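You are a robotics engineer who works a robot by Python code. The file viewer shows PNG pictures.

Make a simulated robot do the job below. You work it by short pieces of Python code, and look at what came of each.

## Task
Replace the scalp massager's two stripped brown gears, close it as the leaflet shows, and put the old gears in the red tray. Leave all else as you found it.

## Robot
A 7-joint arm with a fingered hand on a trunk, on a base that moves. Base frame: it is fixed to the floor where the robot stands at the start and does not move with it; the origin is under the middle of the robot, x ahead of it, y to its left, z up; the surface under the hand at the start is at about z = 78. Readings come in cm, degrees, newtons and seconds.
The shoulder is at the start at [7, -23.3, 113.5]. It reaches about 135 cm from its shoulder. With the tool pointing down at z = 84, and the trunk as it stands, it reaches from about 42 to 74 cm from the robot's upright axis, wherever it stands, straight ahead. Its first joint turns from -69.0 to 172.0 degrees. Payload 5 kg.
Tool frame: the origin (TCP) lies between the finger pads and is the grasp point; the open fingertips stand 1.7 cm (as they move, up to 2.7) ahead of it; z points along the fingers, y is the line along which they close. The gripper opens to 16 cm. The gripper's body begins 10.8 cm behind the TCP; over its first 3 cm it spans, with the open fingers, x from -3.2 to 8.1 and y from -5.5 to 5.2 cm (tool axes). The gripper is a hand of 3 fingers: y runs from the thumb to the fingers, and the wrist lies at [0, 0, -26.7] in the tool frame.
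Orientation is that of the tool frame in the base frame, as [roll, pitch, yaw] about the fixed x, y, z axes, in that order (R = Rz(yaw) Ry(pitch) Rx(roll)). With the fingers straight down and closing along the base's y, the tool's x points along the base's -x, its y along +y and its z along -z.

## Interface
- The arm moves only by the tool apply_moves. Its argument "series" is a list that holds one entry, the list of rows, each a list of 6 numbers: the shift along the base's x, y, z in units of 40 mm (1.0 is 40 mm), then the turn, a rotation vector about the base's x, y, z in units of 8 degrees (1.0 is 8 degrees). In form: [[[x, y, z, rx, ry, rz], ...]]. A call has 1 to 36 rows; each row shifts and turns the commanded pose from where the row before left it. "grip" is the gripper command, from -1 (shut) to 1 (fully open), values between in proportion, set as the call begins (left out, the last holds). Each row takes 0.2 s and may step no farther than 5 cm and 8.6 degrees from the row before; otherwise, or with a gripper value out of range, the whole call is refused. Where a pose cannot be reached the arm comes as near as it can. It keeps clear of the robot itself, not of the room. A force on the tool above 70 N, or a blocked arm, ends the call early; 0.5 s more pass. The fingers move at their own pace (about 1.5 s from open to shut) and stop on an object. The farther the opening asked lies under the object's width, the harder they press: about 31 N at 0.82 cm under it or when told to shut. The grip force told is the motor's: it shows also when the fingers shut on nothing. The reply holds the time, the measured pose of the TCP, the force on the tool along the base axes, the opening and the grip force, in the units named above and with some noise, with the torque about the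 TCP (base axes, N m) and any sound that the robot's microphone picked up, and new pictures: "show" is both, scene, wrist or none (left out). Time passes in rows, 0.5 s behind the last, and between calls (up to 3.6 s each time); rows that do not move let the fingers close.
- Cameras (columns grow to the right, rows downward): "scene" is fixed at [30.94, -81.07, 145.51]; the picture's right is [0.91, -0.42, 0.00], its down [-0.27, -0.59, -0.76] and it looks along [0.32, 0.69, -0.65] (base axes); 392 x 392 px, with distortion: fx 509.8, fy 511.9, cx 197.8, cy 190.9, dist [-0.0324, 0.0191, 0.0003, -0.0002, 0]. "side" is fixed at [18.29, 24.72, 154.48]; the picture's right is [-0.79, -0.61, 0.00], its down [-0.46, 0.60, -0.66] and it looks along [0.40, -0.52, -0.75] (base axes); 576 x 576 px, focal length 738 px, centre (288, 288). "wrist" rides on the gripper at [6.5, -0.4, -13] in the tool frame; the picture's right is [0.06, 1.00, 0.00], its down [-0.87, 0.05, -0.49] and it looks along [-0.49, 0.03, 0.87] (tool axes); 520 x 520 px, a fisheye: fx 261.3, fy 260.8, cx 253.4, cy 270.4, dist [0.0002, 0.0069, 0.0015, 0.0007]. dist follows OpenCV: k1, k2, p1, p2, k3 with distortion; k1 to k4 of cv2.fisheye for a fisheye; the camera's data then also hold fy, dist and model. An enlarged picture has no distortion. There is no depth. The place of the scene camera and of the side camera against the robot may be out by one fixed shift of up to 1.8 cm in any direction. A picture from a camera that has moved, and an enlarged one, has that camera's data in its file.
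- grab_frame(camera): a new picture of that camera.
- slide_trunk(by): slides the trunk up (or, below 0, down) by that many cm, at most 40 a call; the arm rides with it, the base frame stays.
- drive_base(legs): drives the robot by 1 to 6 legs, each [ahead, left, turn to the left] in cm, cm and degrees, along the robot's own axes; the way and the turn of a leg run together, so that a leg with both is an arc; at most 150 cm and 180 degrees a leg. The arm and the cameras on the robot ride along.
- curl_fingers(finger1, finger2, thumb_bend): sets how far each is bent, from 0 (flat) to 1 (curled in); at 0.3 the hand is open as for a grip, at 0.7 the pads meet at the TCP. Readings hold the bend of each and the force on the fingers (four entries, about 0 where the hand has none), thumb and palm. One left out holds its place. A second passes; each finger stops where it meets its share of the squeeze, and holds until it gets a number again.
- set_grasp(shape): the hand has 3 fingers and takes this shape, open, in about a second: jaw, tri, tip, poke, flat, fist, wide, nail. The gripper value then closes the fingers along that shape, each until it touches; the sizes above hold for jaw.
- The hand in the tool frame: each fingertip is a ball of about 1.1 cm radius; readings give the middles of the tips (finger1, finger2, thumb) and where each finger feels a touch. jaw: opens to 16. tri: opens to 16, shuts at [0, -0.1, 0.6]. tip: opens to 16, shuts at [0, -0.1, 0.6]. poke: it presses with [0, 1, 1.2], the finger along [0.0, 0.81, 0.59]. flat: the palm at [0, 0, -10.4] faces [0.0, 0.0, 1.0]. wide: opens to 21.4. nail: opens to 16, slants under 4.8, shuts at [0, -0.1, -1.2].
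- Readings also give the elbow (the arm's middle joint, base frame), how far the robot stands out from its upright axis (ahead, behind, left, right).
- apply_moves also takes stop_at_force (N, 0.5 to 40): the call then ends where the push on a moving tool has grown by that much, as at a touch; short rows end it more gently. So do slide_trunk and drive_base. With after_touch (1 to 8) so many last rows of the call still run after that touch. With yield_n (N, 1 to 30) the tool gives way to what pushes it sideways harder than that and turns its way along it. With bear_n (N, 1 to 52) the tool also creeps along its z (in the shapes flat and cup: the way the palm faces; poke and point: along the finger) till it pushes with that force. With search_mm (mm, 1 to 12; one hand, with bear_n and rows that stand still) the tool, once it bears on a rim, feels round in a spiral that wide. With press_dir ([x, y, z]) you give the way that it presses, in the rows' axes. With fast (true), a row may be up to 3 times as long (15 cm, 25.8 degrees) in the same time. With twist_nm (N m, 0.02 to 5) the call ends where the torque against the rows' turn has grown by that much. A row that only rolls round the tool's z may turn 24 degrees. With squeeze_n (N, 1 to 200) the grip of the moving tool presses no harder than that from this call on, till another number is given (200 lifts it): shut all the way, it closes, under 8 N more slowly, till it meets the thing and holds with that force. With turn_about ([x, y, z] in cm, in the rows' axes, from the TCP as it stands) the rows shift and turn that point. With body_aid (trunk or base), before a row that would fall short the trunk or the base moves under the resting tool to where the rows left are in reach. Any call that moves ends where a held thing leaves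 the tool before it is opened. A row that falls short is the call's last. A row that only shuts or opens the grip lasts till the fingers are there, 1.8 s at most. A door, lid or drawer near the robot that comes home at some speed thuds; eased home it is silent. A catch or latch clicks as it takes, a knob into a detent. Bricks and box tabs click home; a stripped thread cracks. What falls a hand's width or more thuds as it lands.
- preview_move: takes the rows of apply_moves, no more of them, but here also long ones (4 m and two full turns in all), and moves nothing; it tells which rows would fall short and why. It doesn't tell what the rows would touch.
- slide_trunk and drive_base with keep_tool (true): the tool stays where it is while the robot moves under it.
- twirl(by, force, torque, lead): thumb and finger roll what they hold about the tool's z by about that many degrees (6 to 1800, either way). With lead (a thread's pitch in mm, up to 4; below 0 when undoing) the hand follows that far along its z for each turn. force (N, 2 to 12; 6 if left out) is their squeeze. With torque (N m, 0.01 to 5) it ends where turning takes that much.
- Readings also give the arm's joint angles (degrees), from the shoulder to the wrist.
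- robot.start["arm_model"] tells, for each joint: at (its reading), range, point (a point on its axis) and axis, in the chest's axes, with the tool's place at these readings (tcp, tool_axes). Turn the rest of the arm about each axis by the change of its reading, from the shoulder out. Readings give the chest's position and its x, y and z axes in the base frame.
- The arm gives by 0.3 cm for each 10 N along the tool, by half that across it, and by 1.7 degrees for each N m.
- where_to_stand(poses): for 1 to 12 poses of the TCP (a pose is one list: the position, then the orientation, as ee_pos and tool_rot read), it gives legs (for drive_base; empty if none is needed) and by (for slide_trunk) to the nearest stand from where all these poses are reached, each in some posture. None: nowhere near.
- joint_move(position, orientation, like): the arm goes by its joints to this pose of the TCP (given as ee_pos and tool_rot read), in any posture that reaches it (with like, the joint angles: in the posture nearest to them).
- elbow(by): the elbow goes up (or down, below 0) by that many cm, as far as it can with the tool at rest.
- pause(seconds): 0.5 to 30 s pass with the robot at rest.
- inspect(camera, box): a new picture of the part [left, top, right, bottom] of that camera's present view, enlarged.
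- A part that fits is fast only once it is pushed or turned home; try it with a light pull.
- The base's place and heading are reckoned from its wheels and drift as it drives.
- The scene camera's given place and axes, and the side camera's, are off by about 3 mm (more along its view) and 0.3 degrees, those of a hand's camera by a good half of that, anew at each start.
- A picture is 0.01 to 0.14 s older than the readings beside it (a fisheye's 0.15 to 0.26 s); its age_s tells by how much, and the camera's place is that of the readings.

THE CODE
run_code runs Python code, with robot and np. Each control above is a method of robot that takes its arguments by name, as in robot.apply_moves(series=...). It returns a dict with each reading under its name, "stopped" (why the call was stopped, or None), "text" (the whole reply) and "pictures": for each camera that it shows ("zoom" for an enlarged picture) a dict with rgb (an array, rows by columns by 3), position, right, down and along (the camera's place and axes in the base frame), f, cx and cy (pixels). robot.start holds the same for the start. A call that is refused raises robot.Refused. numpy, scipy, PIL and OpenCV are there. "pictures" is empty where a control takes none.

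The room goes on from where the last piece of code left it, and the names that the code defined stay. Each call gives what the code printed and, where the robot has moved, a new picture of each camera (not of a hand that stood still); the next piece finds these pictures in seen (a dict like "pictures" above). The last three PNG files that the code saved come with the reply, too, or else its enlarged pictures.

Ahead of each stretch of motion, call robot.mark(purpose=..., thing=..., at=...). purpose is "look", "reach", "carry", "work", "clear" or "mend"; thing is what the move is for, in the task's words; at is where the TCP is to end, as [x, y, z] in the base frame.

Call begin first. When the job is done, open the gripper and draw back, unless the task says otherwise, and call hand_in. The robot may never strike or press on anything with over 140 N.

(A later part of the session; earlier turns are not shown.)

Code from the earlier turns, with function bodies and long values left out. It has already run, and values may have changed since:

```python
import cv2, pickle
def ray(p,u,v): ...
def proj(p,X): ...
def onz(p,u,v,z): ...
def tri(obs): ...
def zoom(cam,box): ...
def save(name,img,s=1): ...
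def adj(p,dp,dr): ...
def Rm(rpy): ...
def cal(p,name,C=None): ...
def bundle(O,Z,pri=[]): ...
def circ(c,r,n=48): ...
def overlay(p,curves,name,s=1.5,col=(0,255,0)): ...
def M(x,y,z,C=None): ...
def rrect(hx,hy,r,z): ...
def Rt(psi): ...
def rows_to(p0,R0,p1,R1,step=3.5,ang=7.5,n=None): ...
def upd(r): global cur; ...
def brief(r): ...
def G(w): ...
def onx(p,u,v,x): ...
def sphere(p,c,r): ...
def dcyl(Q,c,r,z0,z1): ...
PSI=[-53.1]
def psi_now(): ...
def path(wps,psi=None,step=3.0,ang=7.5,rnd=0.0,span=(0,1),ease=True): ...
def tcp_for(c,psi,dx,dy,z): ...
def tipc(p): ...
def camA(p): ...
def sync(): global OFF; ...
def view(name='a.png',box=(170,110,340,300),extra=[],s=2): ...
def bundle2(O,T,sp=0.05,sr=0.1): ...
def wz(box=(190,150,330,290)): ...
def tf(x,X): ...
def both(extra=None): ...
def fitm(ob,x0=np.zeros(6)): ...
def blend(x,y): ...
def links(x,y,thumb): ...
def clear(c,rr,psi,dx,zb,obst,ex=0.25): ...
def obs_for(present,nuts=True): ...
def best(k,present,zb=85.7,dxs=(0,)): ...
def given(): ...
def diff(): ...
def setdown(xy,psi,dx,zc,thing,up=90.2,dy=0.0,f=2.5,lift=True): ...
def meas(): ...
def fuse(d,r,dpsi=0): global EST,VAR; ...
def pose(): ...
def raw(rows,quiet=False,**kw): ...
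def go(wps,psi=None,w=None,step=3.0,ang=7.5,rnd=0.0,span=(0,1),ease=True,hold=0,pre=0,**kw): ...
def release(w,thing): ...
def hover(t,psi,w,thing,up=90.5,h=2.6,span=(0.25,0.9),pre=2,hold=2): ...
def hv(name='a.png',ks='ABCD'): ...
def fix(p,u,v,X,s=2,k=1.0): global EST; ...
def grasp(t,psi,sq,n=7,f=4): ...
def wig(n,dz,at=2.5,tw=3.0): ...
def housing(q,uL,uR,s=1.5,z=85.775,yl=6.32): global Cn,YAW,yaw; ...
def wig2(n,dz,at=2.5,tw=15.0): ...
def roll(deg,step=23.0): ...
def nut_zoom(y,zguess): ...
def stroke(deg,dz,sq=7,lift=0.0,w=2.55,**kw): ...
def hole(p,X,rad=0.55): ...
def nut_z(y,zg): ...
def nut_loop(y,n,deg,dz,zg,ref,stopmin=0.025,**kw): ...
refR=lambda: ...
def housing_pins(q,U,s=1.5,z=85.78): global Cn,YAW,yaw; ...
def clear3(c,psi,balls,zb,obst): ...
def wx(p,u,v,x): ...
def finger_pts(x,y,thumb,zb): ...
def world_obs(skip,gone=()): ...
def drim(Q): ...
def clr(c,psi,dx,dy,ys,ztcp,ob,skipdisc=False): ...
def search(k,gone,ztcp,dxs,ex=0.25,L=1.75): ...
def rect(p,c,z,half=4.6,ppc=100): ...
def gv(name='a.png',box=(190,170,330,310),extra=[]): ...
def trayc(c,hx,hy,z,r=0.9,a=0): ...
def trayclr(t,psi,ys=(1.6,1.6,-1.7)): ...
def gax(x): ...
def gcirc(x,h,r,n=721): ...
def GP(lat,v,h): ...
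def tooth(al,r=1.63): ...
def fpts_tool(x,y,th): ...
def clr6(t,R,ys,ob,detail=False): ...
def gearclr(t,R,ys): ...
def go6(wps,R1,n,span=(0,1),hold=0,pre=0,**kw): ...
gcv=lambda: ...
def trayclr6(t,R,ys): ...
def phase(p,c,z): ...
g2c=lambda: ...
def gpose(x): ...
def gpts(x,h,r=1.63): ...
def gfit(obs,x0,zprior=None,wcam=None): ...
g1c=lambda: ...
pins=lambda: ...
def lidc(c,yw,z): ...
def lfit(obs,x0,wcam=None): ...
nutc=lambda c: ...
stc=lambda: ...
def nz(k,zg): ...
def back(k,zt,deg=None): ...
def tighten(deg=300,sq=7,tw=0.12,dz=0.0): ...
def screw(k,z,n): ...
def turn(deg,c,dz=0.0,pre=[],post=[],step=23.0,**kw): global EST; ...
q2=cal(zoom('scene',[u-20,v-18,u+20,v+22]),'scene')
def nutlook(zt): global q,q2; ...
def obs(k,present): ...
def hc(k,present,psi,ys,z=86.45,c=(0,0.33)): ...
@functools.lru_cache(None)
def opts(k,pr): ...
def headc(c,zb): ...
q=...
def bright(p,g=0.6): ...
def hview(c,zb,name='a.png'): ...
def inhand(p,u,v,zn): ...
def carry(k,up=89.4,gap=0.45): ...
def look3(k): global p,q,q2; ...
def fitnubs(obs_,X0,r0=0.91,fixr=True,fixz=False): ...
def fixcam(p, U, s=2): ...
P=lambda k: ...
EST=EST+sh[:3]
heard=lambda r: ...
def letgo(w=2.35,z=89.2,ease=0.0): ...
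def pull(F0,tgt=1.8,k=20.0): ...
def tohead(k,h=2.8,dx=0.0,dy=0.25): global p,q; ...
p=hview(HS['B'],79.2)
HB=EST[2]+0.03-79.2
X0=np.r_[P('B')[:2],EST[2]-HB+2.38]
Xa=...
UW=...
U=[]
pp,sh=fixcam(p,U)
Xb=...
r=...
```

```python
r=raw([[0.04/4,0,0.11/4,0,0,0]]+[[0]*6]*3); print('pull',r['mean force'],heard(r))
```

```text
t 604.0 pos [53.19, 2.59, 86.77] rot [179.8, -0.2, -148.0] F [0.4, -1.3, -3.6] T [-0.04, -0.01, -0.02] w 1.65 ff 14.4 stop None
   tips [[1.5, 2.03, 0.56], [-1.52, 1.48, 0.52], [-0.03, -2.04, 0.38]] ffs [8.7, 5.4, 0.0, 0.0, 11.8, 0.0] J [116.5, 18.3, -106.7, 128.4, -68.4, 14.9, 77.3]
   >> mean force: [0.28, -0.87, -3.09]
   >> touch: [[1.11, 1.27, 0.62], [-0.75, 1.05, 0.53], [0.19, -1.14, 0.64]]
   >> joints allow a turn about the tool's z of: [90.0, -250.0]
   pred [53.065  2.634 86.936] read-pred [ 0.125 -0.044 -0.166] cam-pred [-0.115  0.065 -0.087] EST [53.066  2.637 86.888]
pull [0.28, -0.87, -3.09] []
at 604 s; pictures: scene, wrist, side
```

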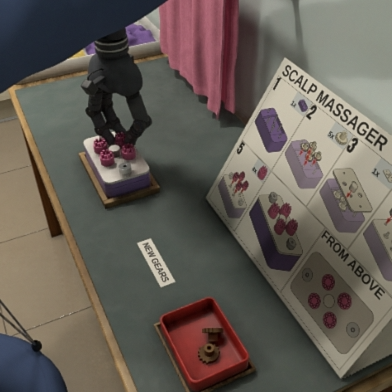

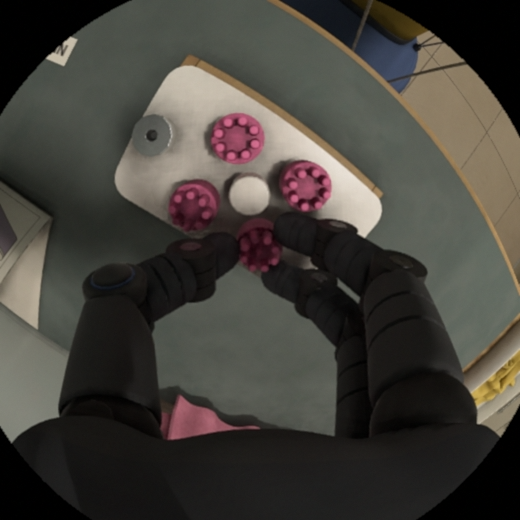

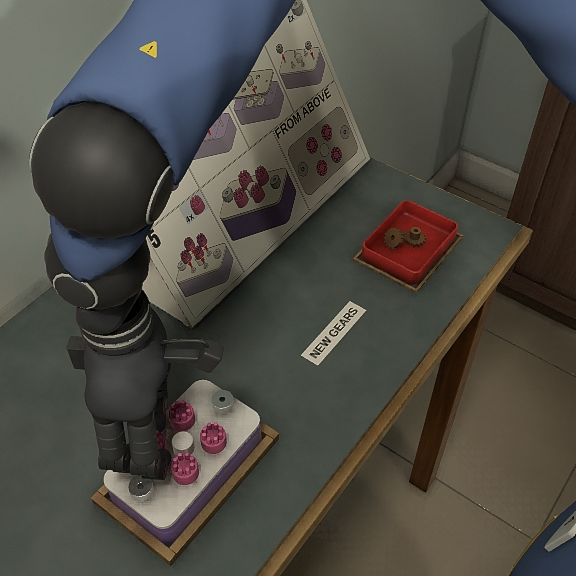

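```python
r=letgo(w=2.45,z=89.8,ease=0.08)
if not r['stopped']:
    robot.mark(purpose='clear',thing='scalp massager',at=[float(EST[0]),float(EST[1]),103.0])
    r=go([[EST[0],EST[1],103.0]],PSI[0],w=16,step=2.6,hold=2)
    q=cal(zoom('side',[85,366,285,566]),'side'); save('a.png',q['rgb'],1.8)
    qc=cal(zoom('scene',[72,118,168,214]),'scene'); overlay(qc,sum([headc(P(j),84.58) for j in 'ABCD'],[]),'b.png',2.6)
    p=wz((170,110,340,280)); save('c.png',p['rgb'],2)
```

```text
t 606.5 pos [52.88, 2.54, 89.85] rot [-179.8, 0.2, -148.0] F [-0.4, 0.9, 0.3] T [0.0, 0.02, -0.03] w 2.34 ff 0.1 stop None
   tips [[1.5, 2.26, 0.65], [-1.42, 2.27, 0.66], [-0.01, -2.35, 0.54]] ffs [0.0, 0.0, 0.0, 0.0, 0.1, 0.0] J [118.6, 18.9, -104.7, 128.7, -69.4, 17.6, 77.5]
   >> joints allow a turn about the tool's z of: [90.0, -250.0]
   pred [53.069  2.642 89.8  ] read-pred [-0.189 -0.102  0.05 ] cam-pred [-0.233 -0.002 -0.019] EST [53.005  2.626 89.805]
t 608.3 pos [53.04, 2.55, 103.07] rot [-179.8, 0.0, -148.0] F [0.5, -0.5, -0.4] T [0.0, 0.01, -0.01] w 16.01 ff 0.1 stop None
   tips [[1.48, 9.08, 0.64], [-1.52, 9.0, 0.64], [-0.02, -9.19, 0.54]] ffs [0.1, 0.1, 0.0, 0.0, 0.0, 0.1] J [131.1, 20.5, -102.3, 125.3, -69.3, 32.4, 74.5]
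   >> mean force: [0.1, -0.15, 0.46]
   >> joints allow a turn about the tool's z of: [100.0, -250.0]
   pred [ 53.005   2.626 103.   ] read-pred [ 0.035 -0.076  0.07 ] cam-pred [-0.028  0.08  -0.162] EST [ 53.007   2.627 102.977]
at 608 s; pictures: scene, wrist, side, a.png, b.png, c.png
```

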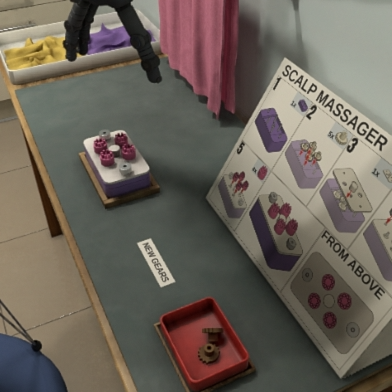

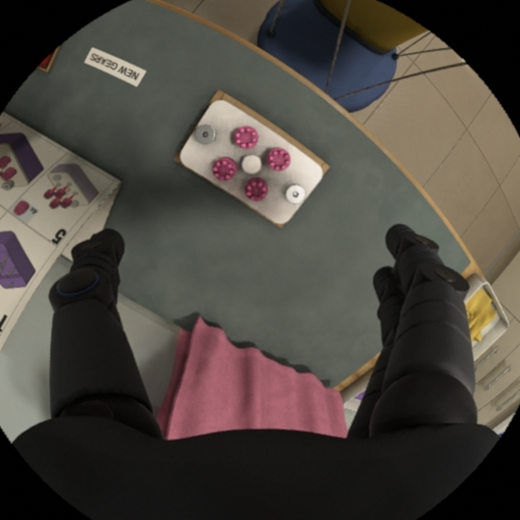

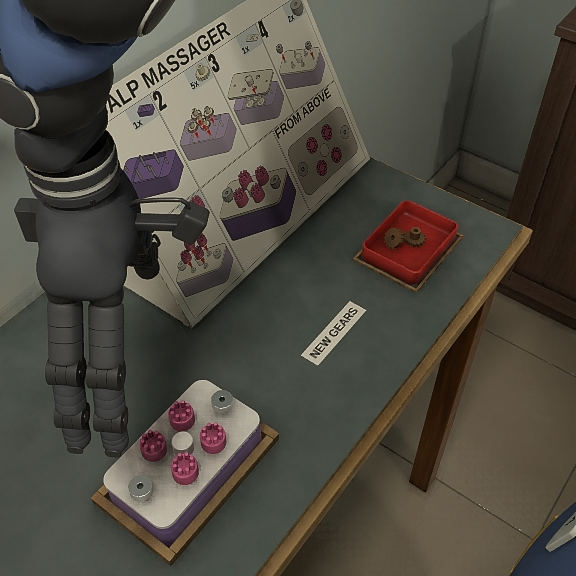

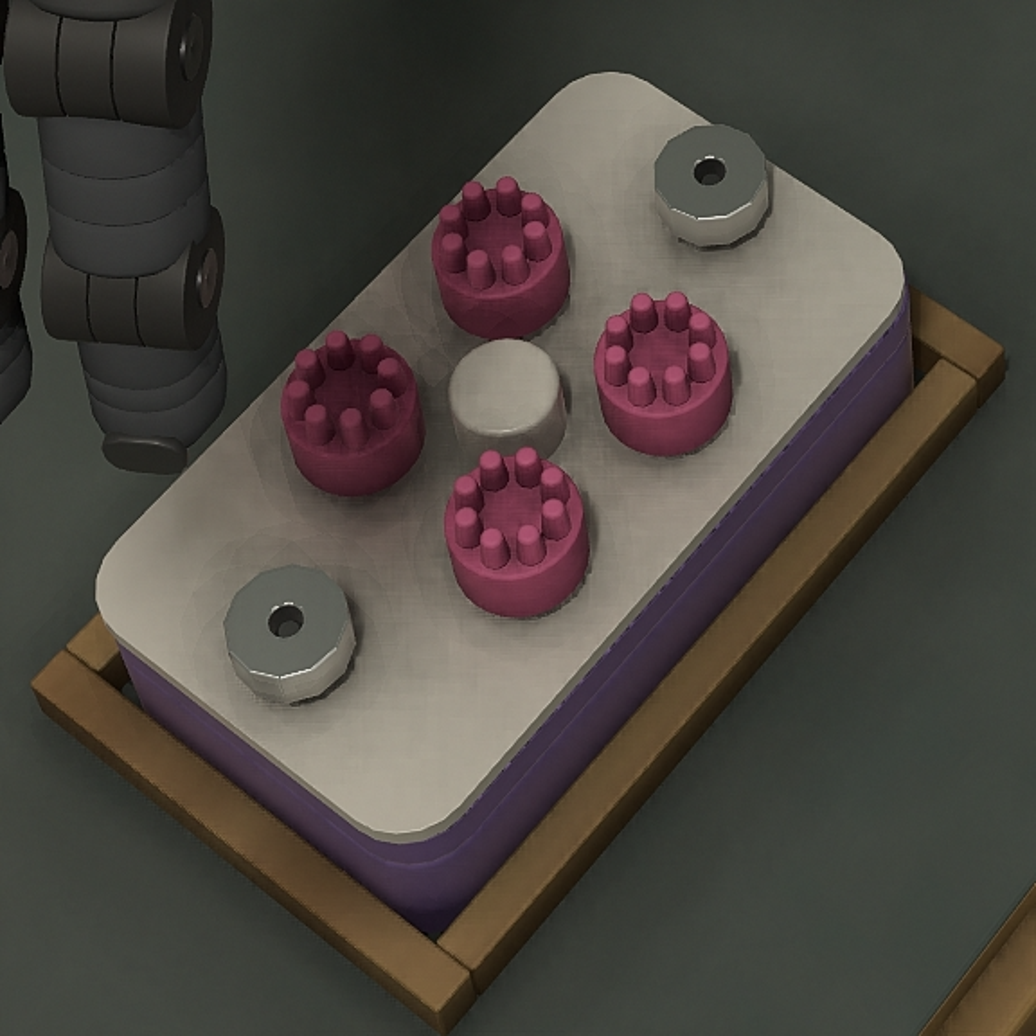

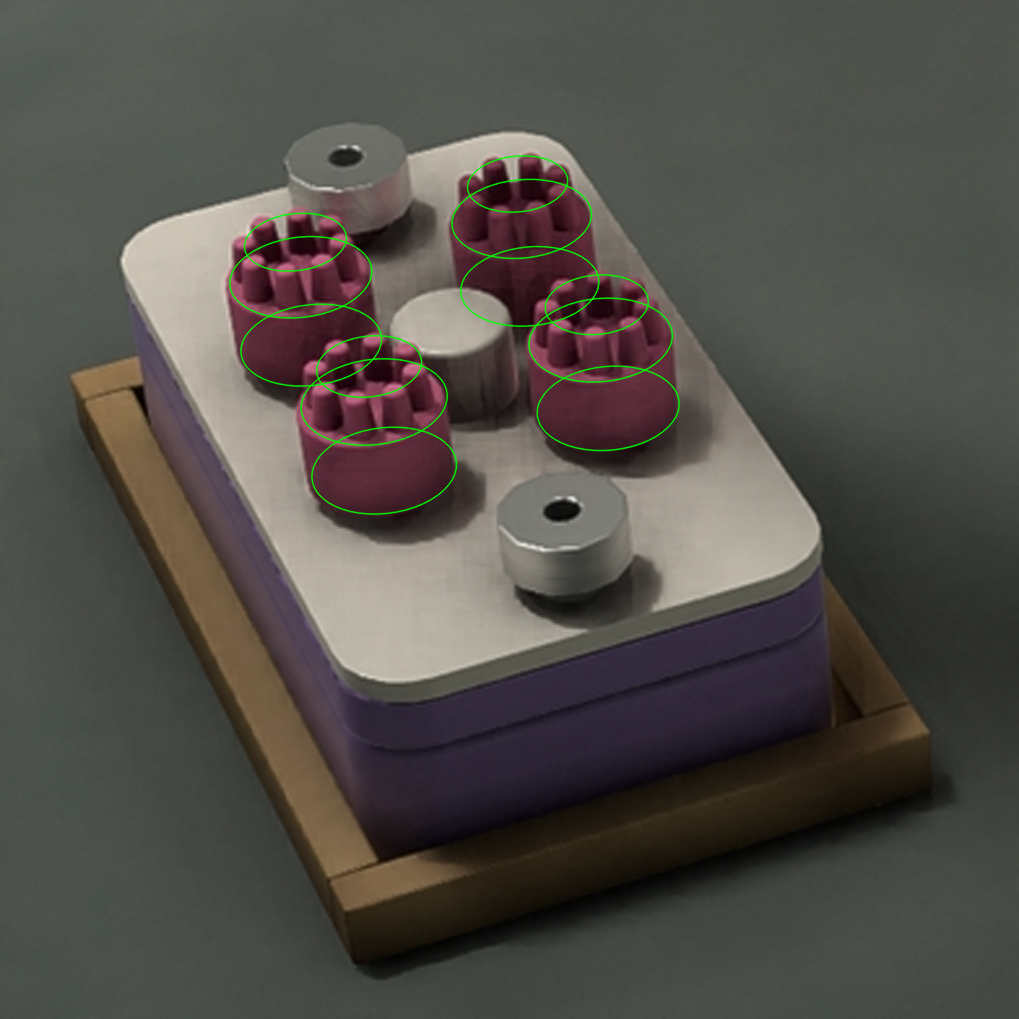

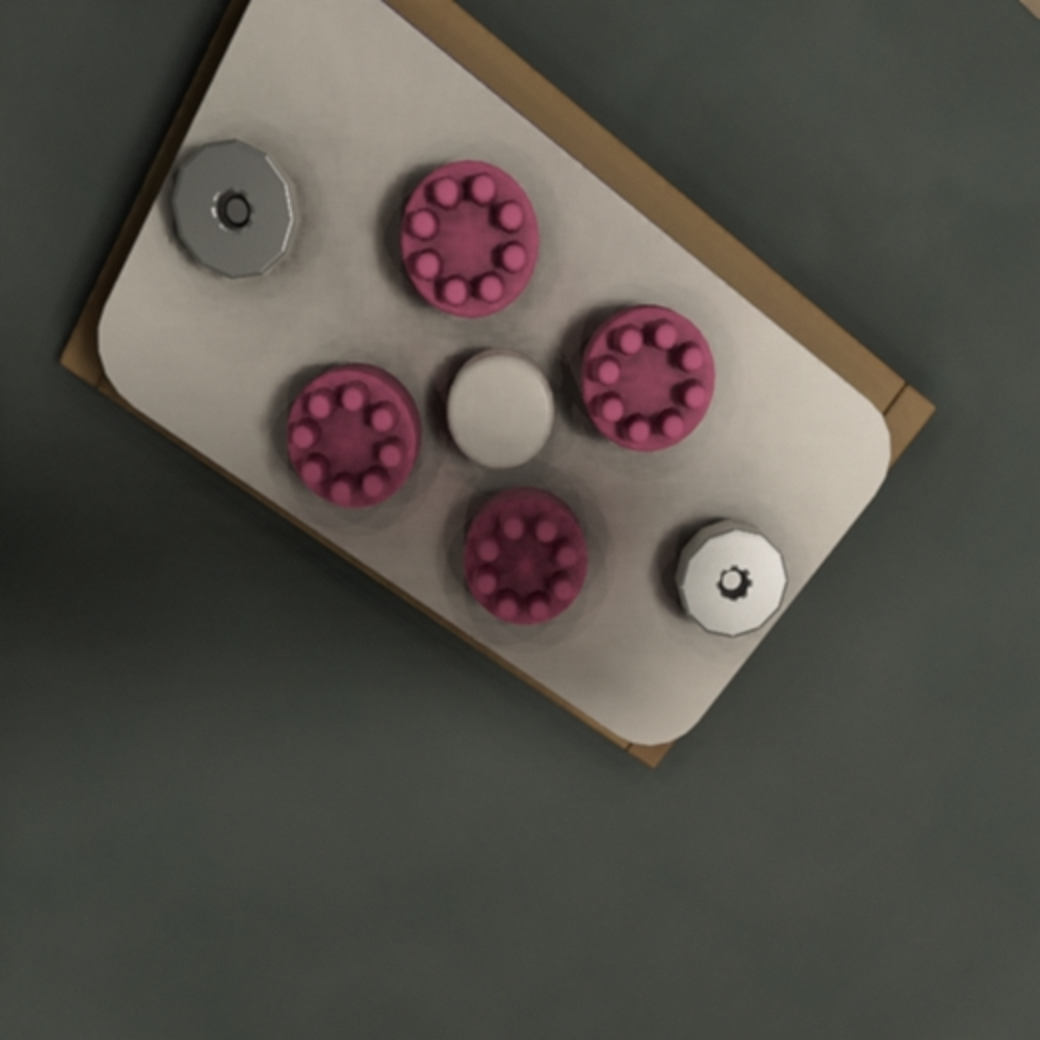

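```python
S=robot.start['pictures']; print(list(S))
now={c:robot.grab_frame(camera=c)['pictures'][c]['rgb'] for c in ('scene','side')}
save('a.png',np.hstack([S['scene']['rgb'],now['scene']]),2)
if 'side' in S: save('b.png',np.hstack([S['side']['rgb'],now['side']]),1.4)
save('c.png',zoom('side',[345,180,475,310])['rgb'],1.3)
for k in 'LR': print(k,nz(k,85.75)[0])
```

```text
['scene', 'wrist', 'side']
L 85.69782510030781
R 85.76227650910573
at 608 s; pictures: a.png, b.png, c.png
```

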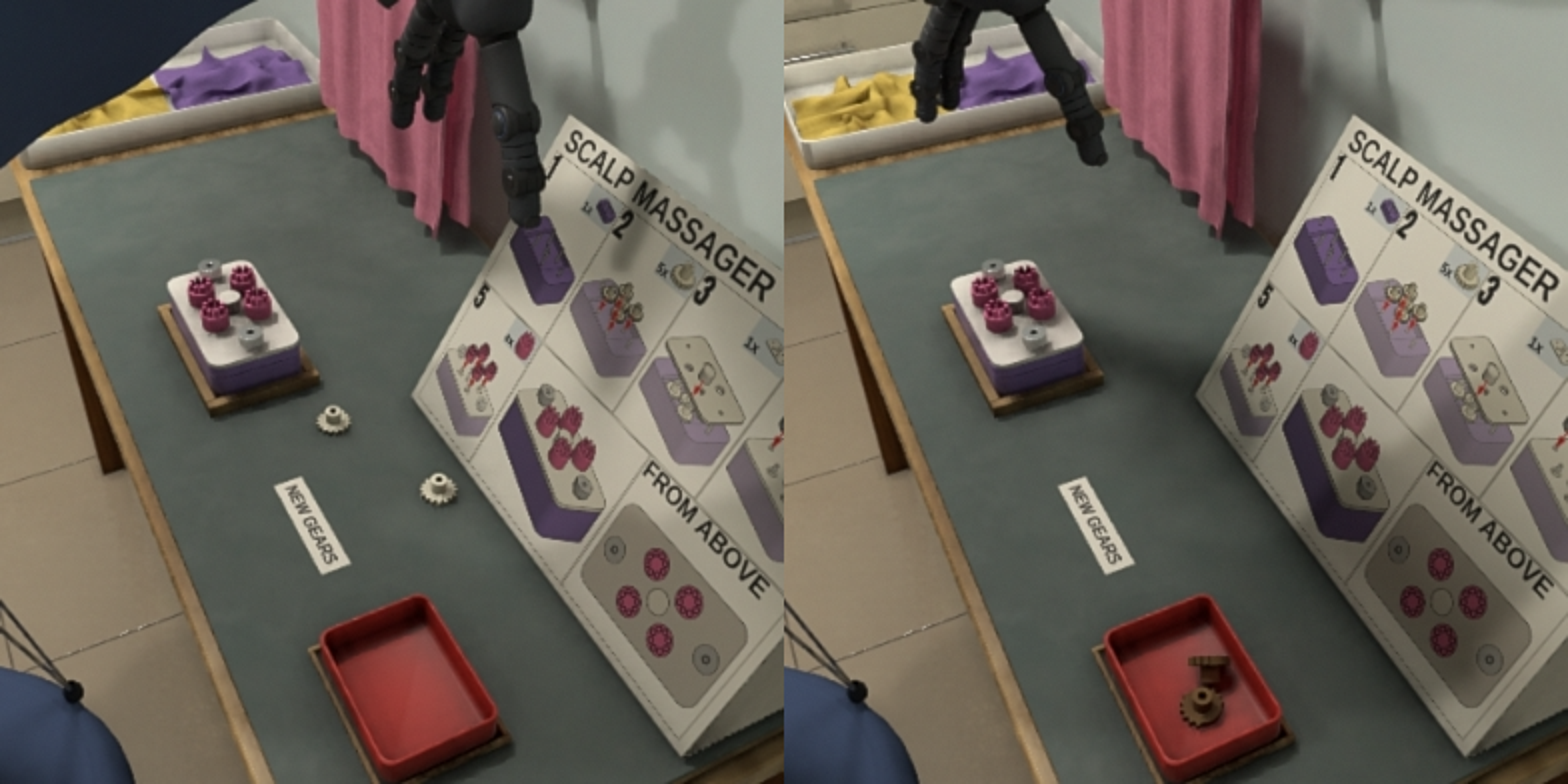

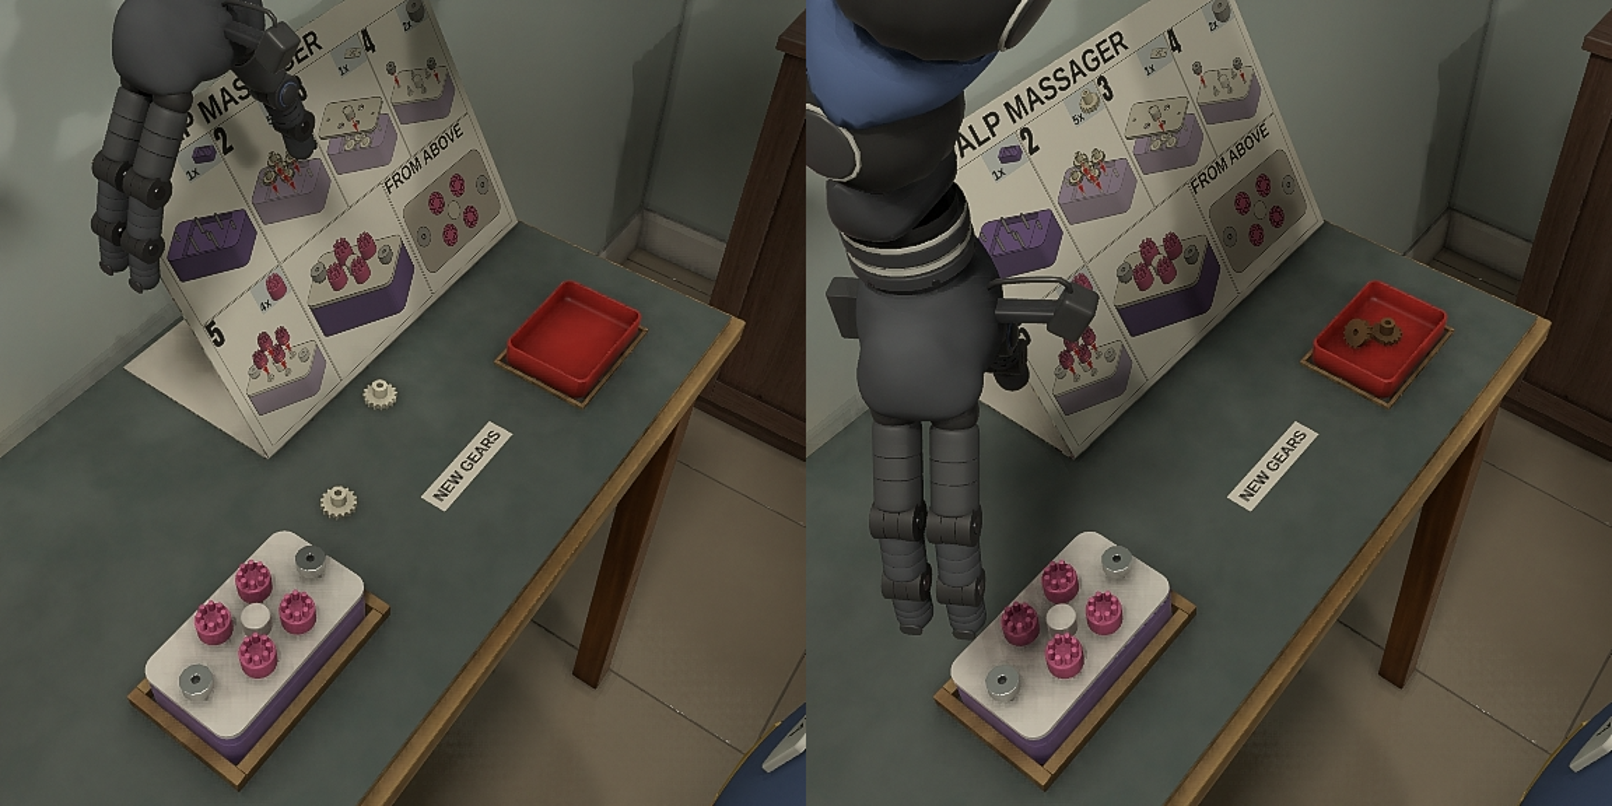

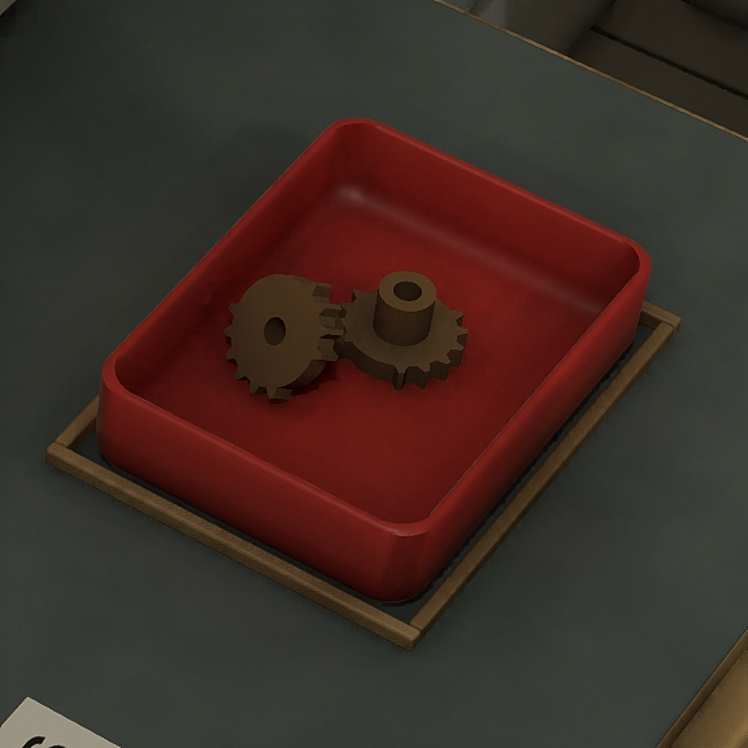

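```python
for k,y in (('L',6.335),('R',-6.335)):
    X=M(0,y,85.775); ob=[]
    for cam,h in (('side',22),('scene',14)):
        u,v=proj(cal(robot.grab_frame(camera=cam)['pictures'][cam],cam),X)[0]
        z_=cal(zoom(cam,[u-h,v-h,u+h,v+h]),cam); ob.append((z_,*hole(z_,X,0.6)))
    print(k,tri(ob))
save('a.png',np.hstack([cv2.resize(S['scene']['rgb'][120:215,72:167],None,fx=7,fy=7,interpolation=cv2.INTER_CUBIC),cv2.resize(now['scene'][120:215,72:167],None,fx=7,fy=7,interpolation=cv2.INTER_CUBIC)]))
```

```text
L (array([50.461,  6.83 , 85.733]), [0.026, 0.026])
R (array([50.639, -5.8  , 85.782]), [0.018, 0.018])
at 608 s; pictures: a.png
```

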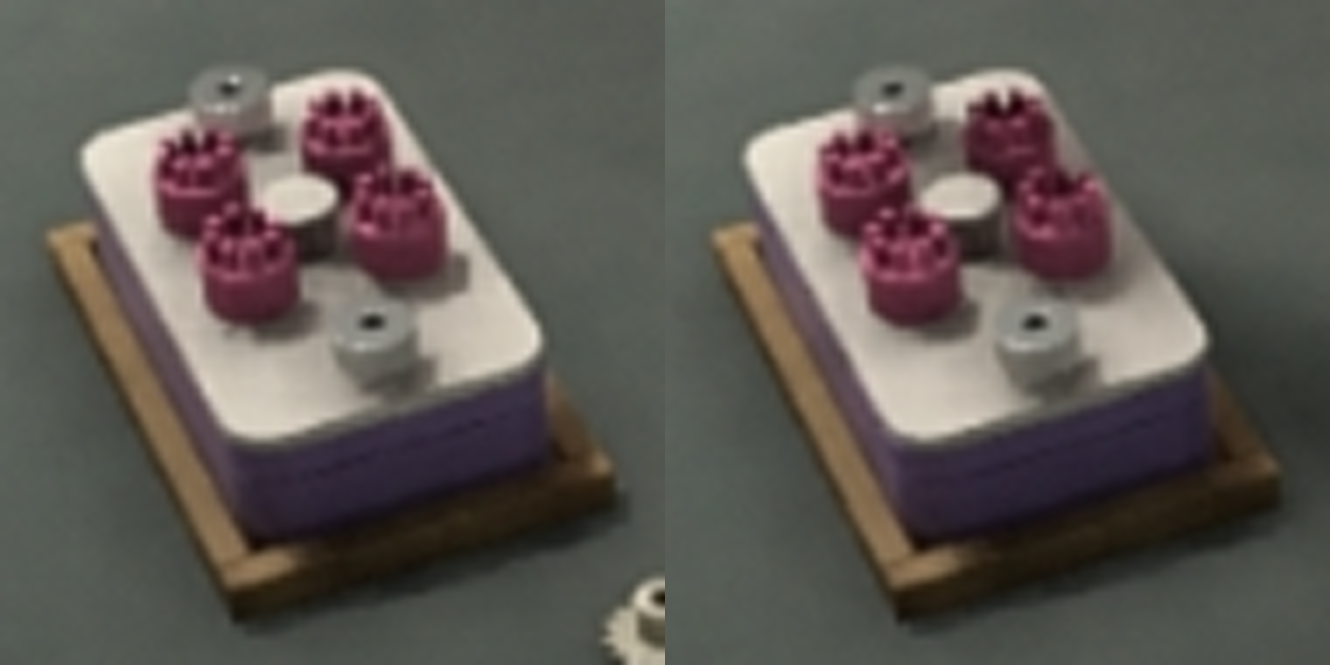

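Request:
hand_in()

```text
Handed in.
```

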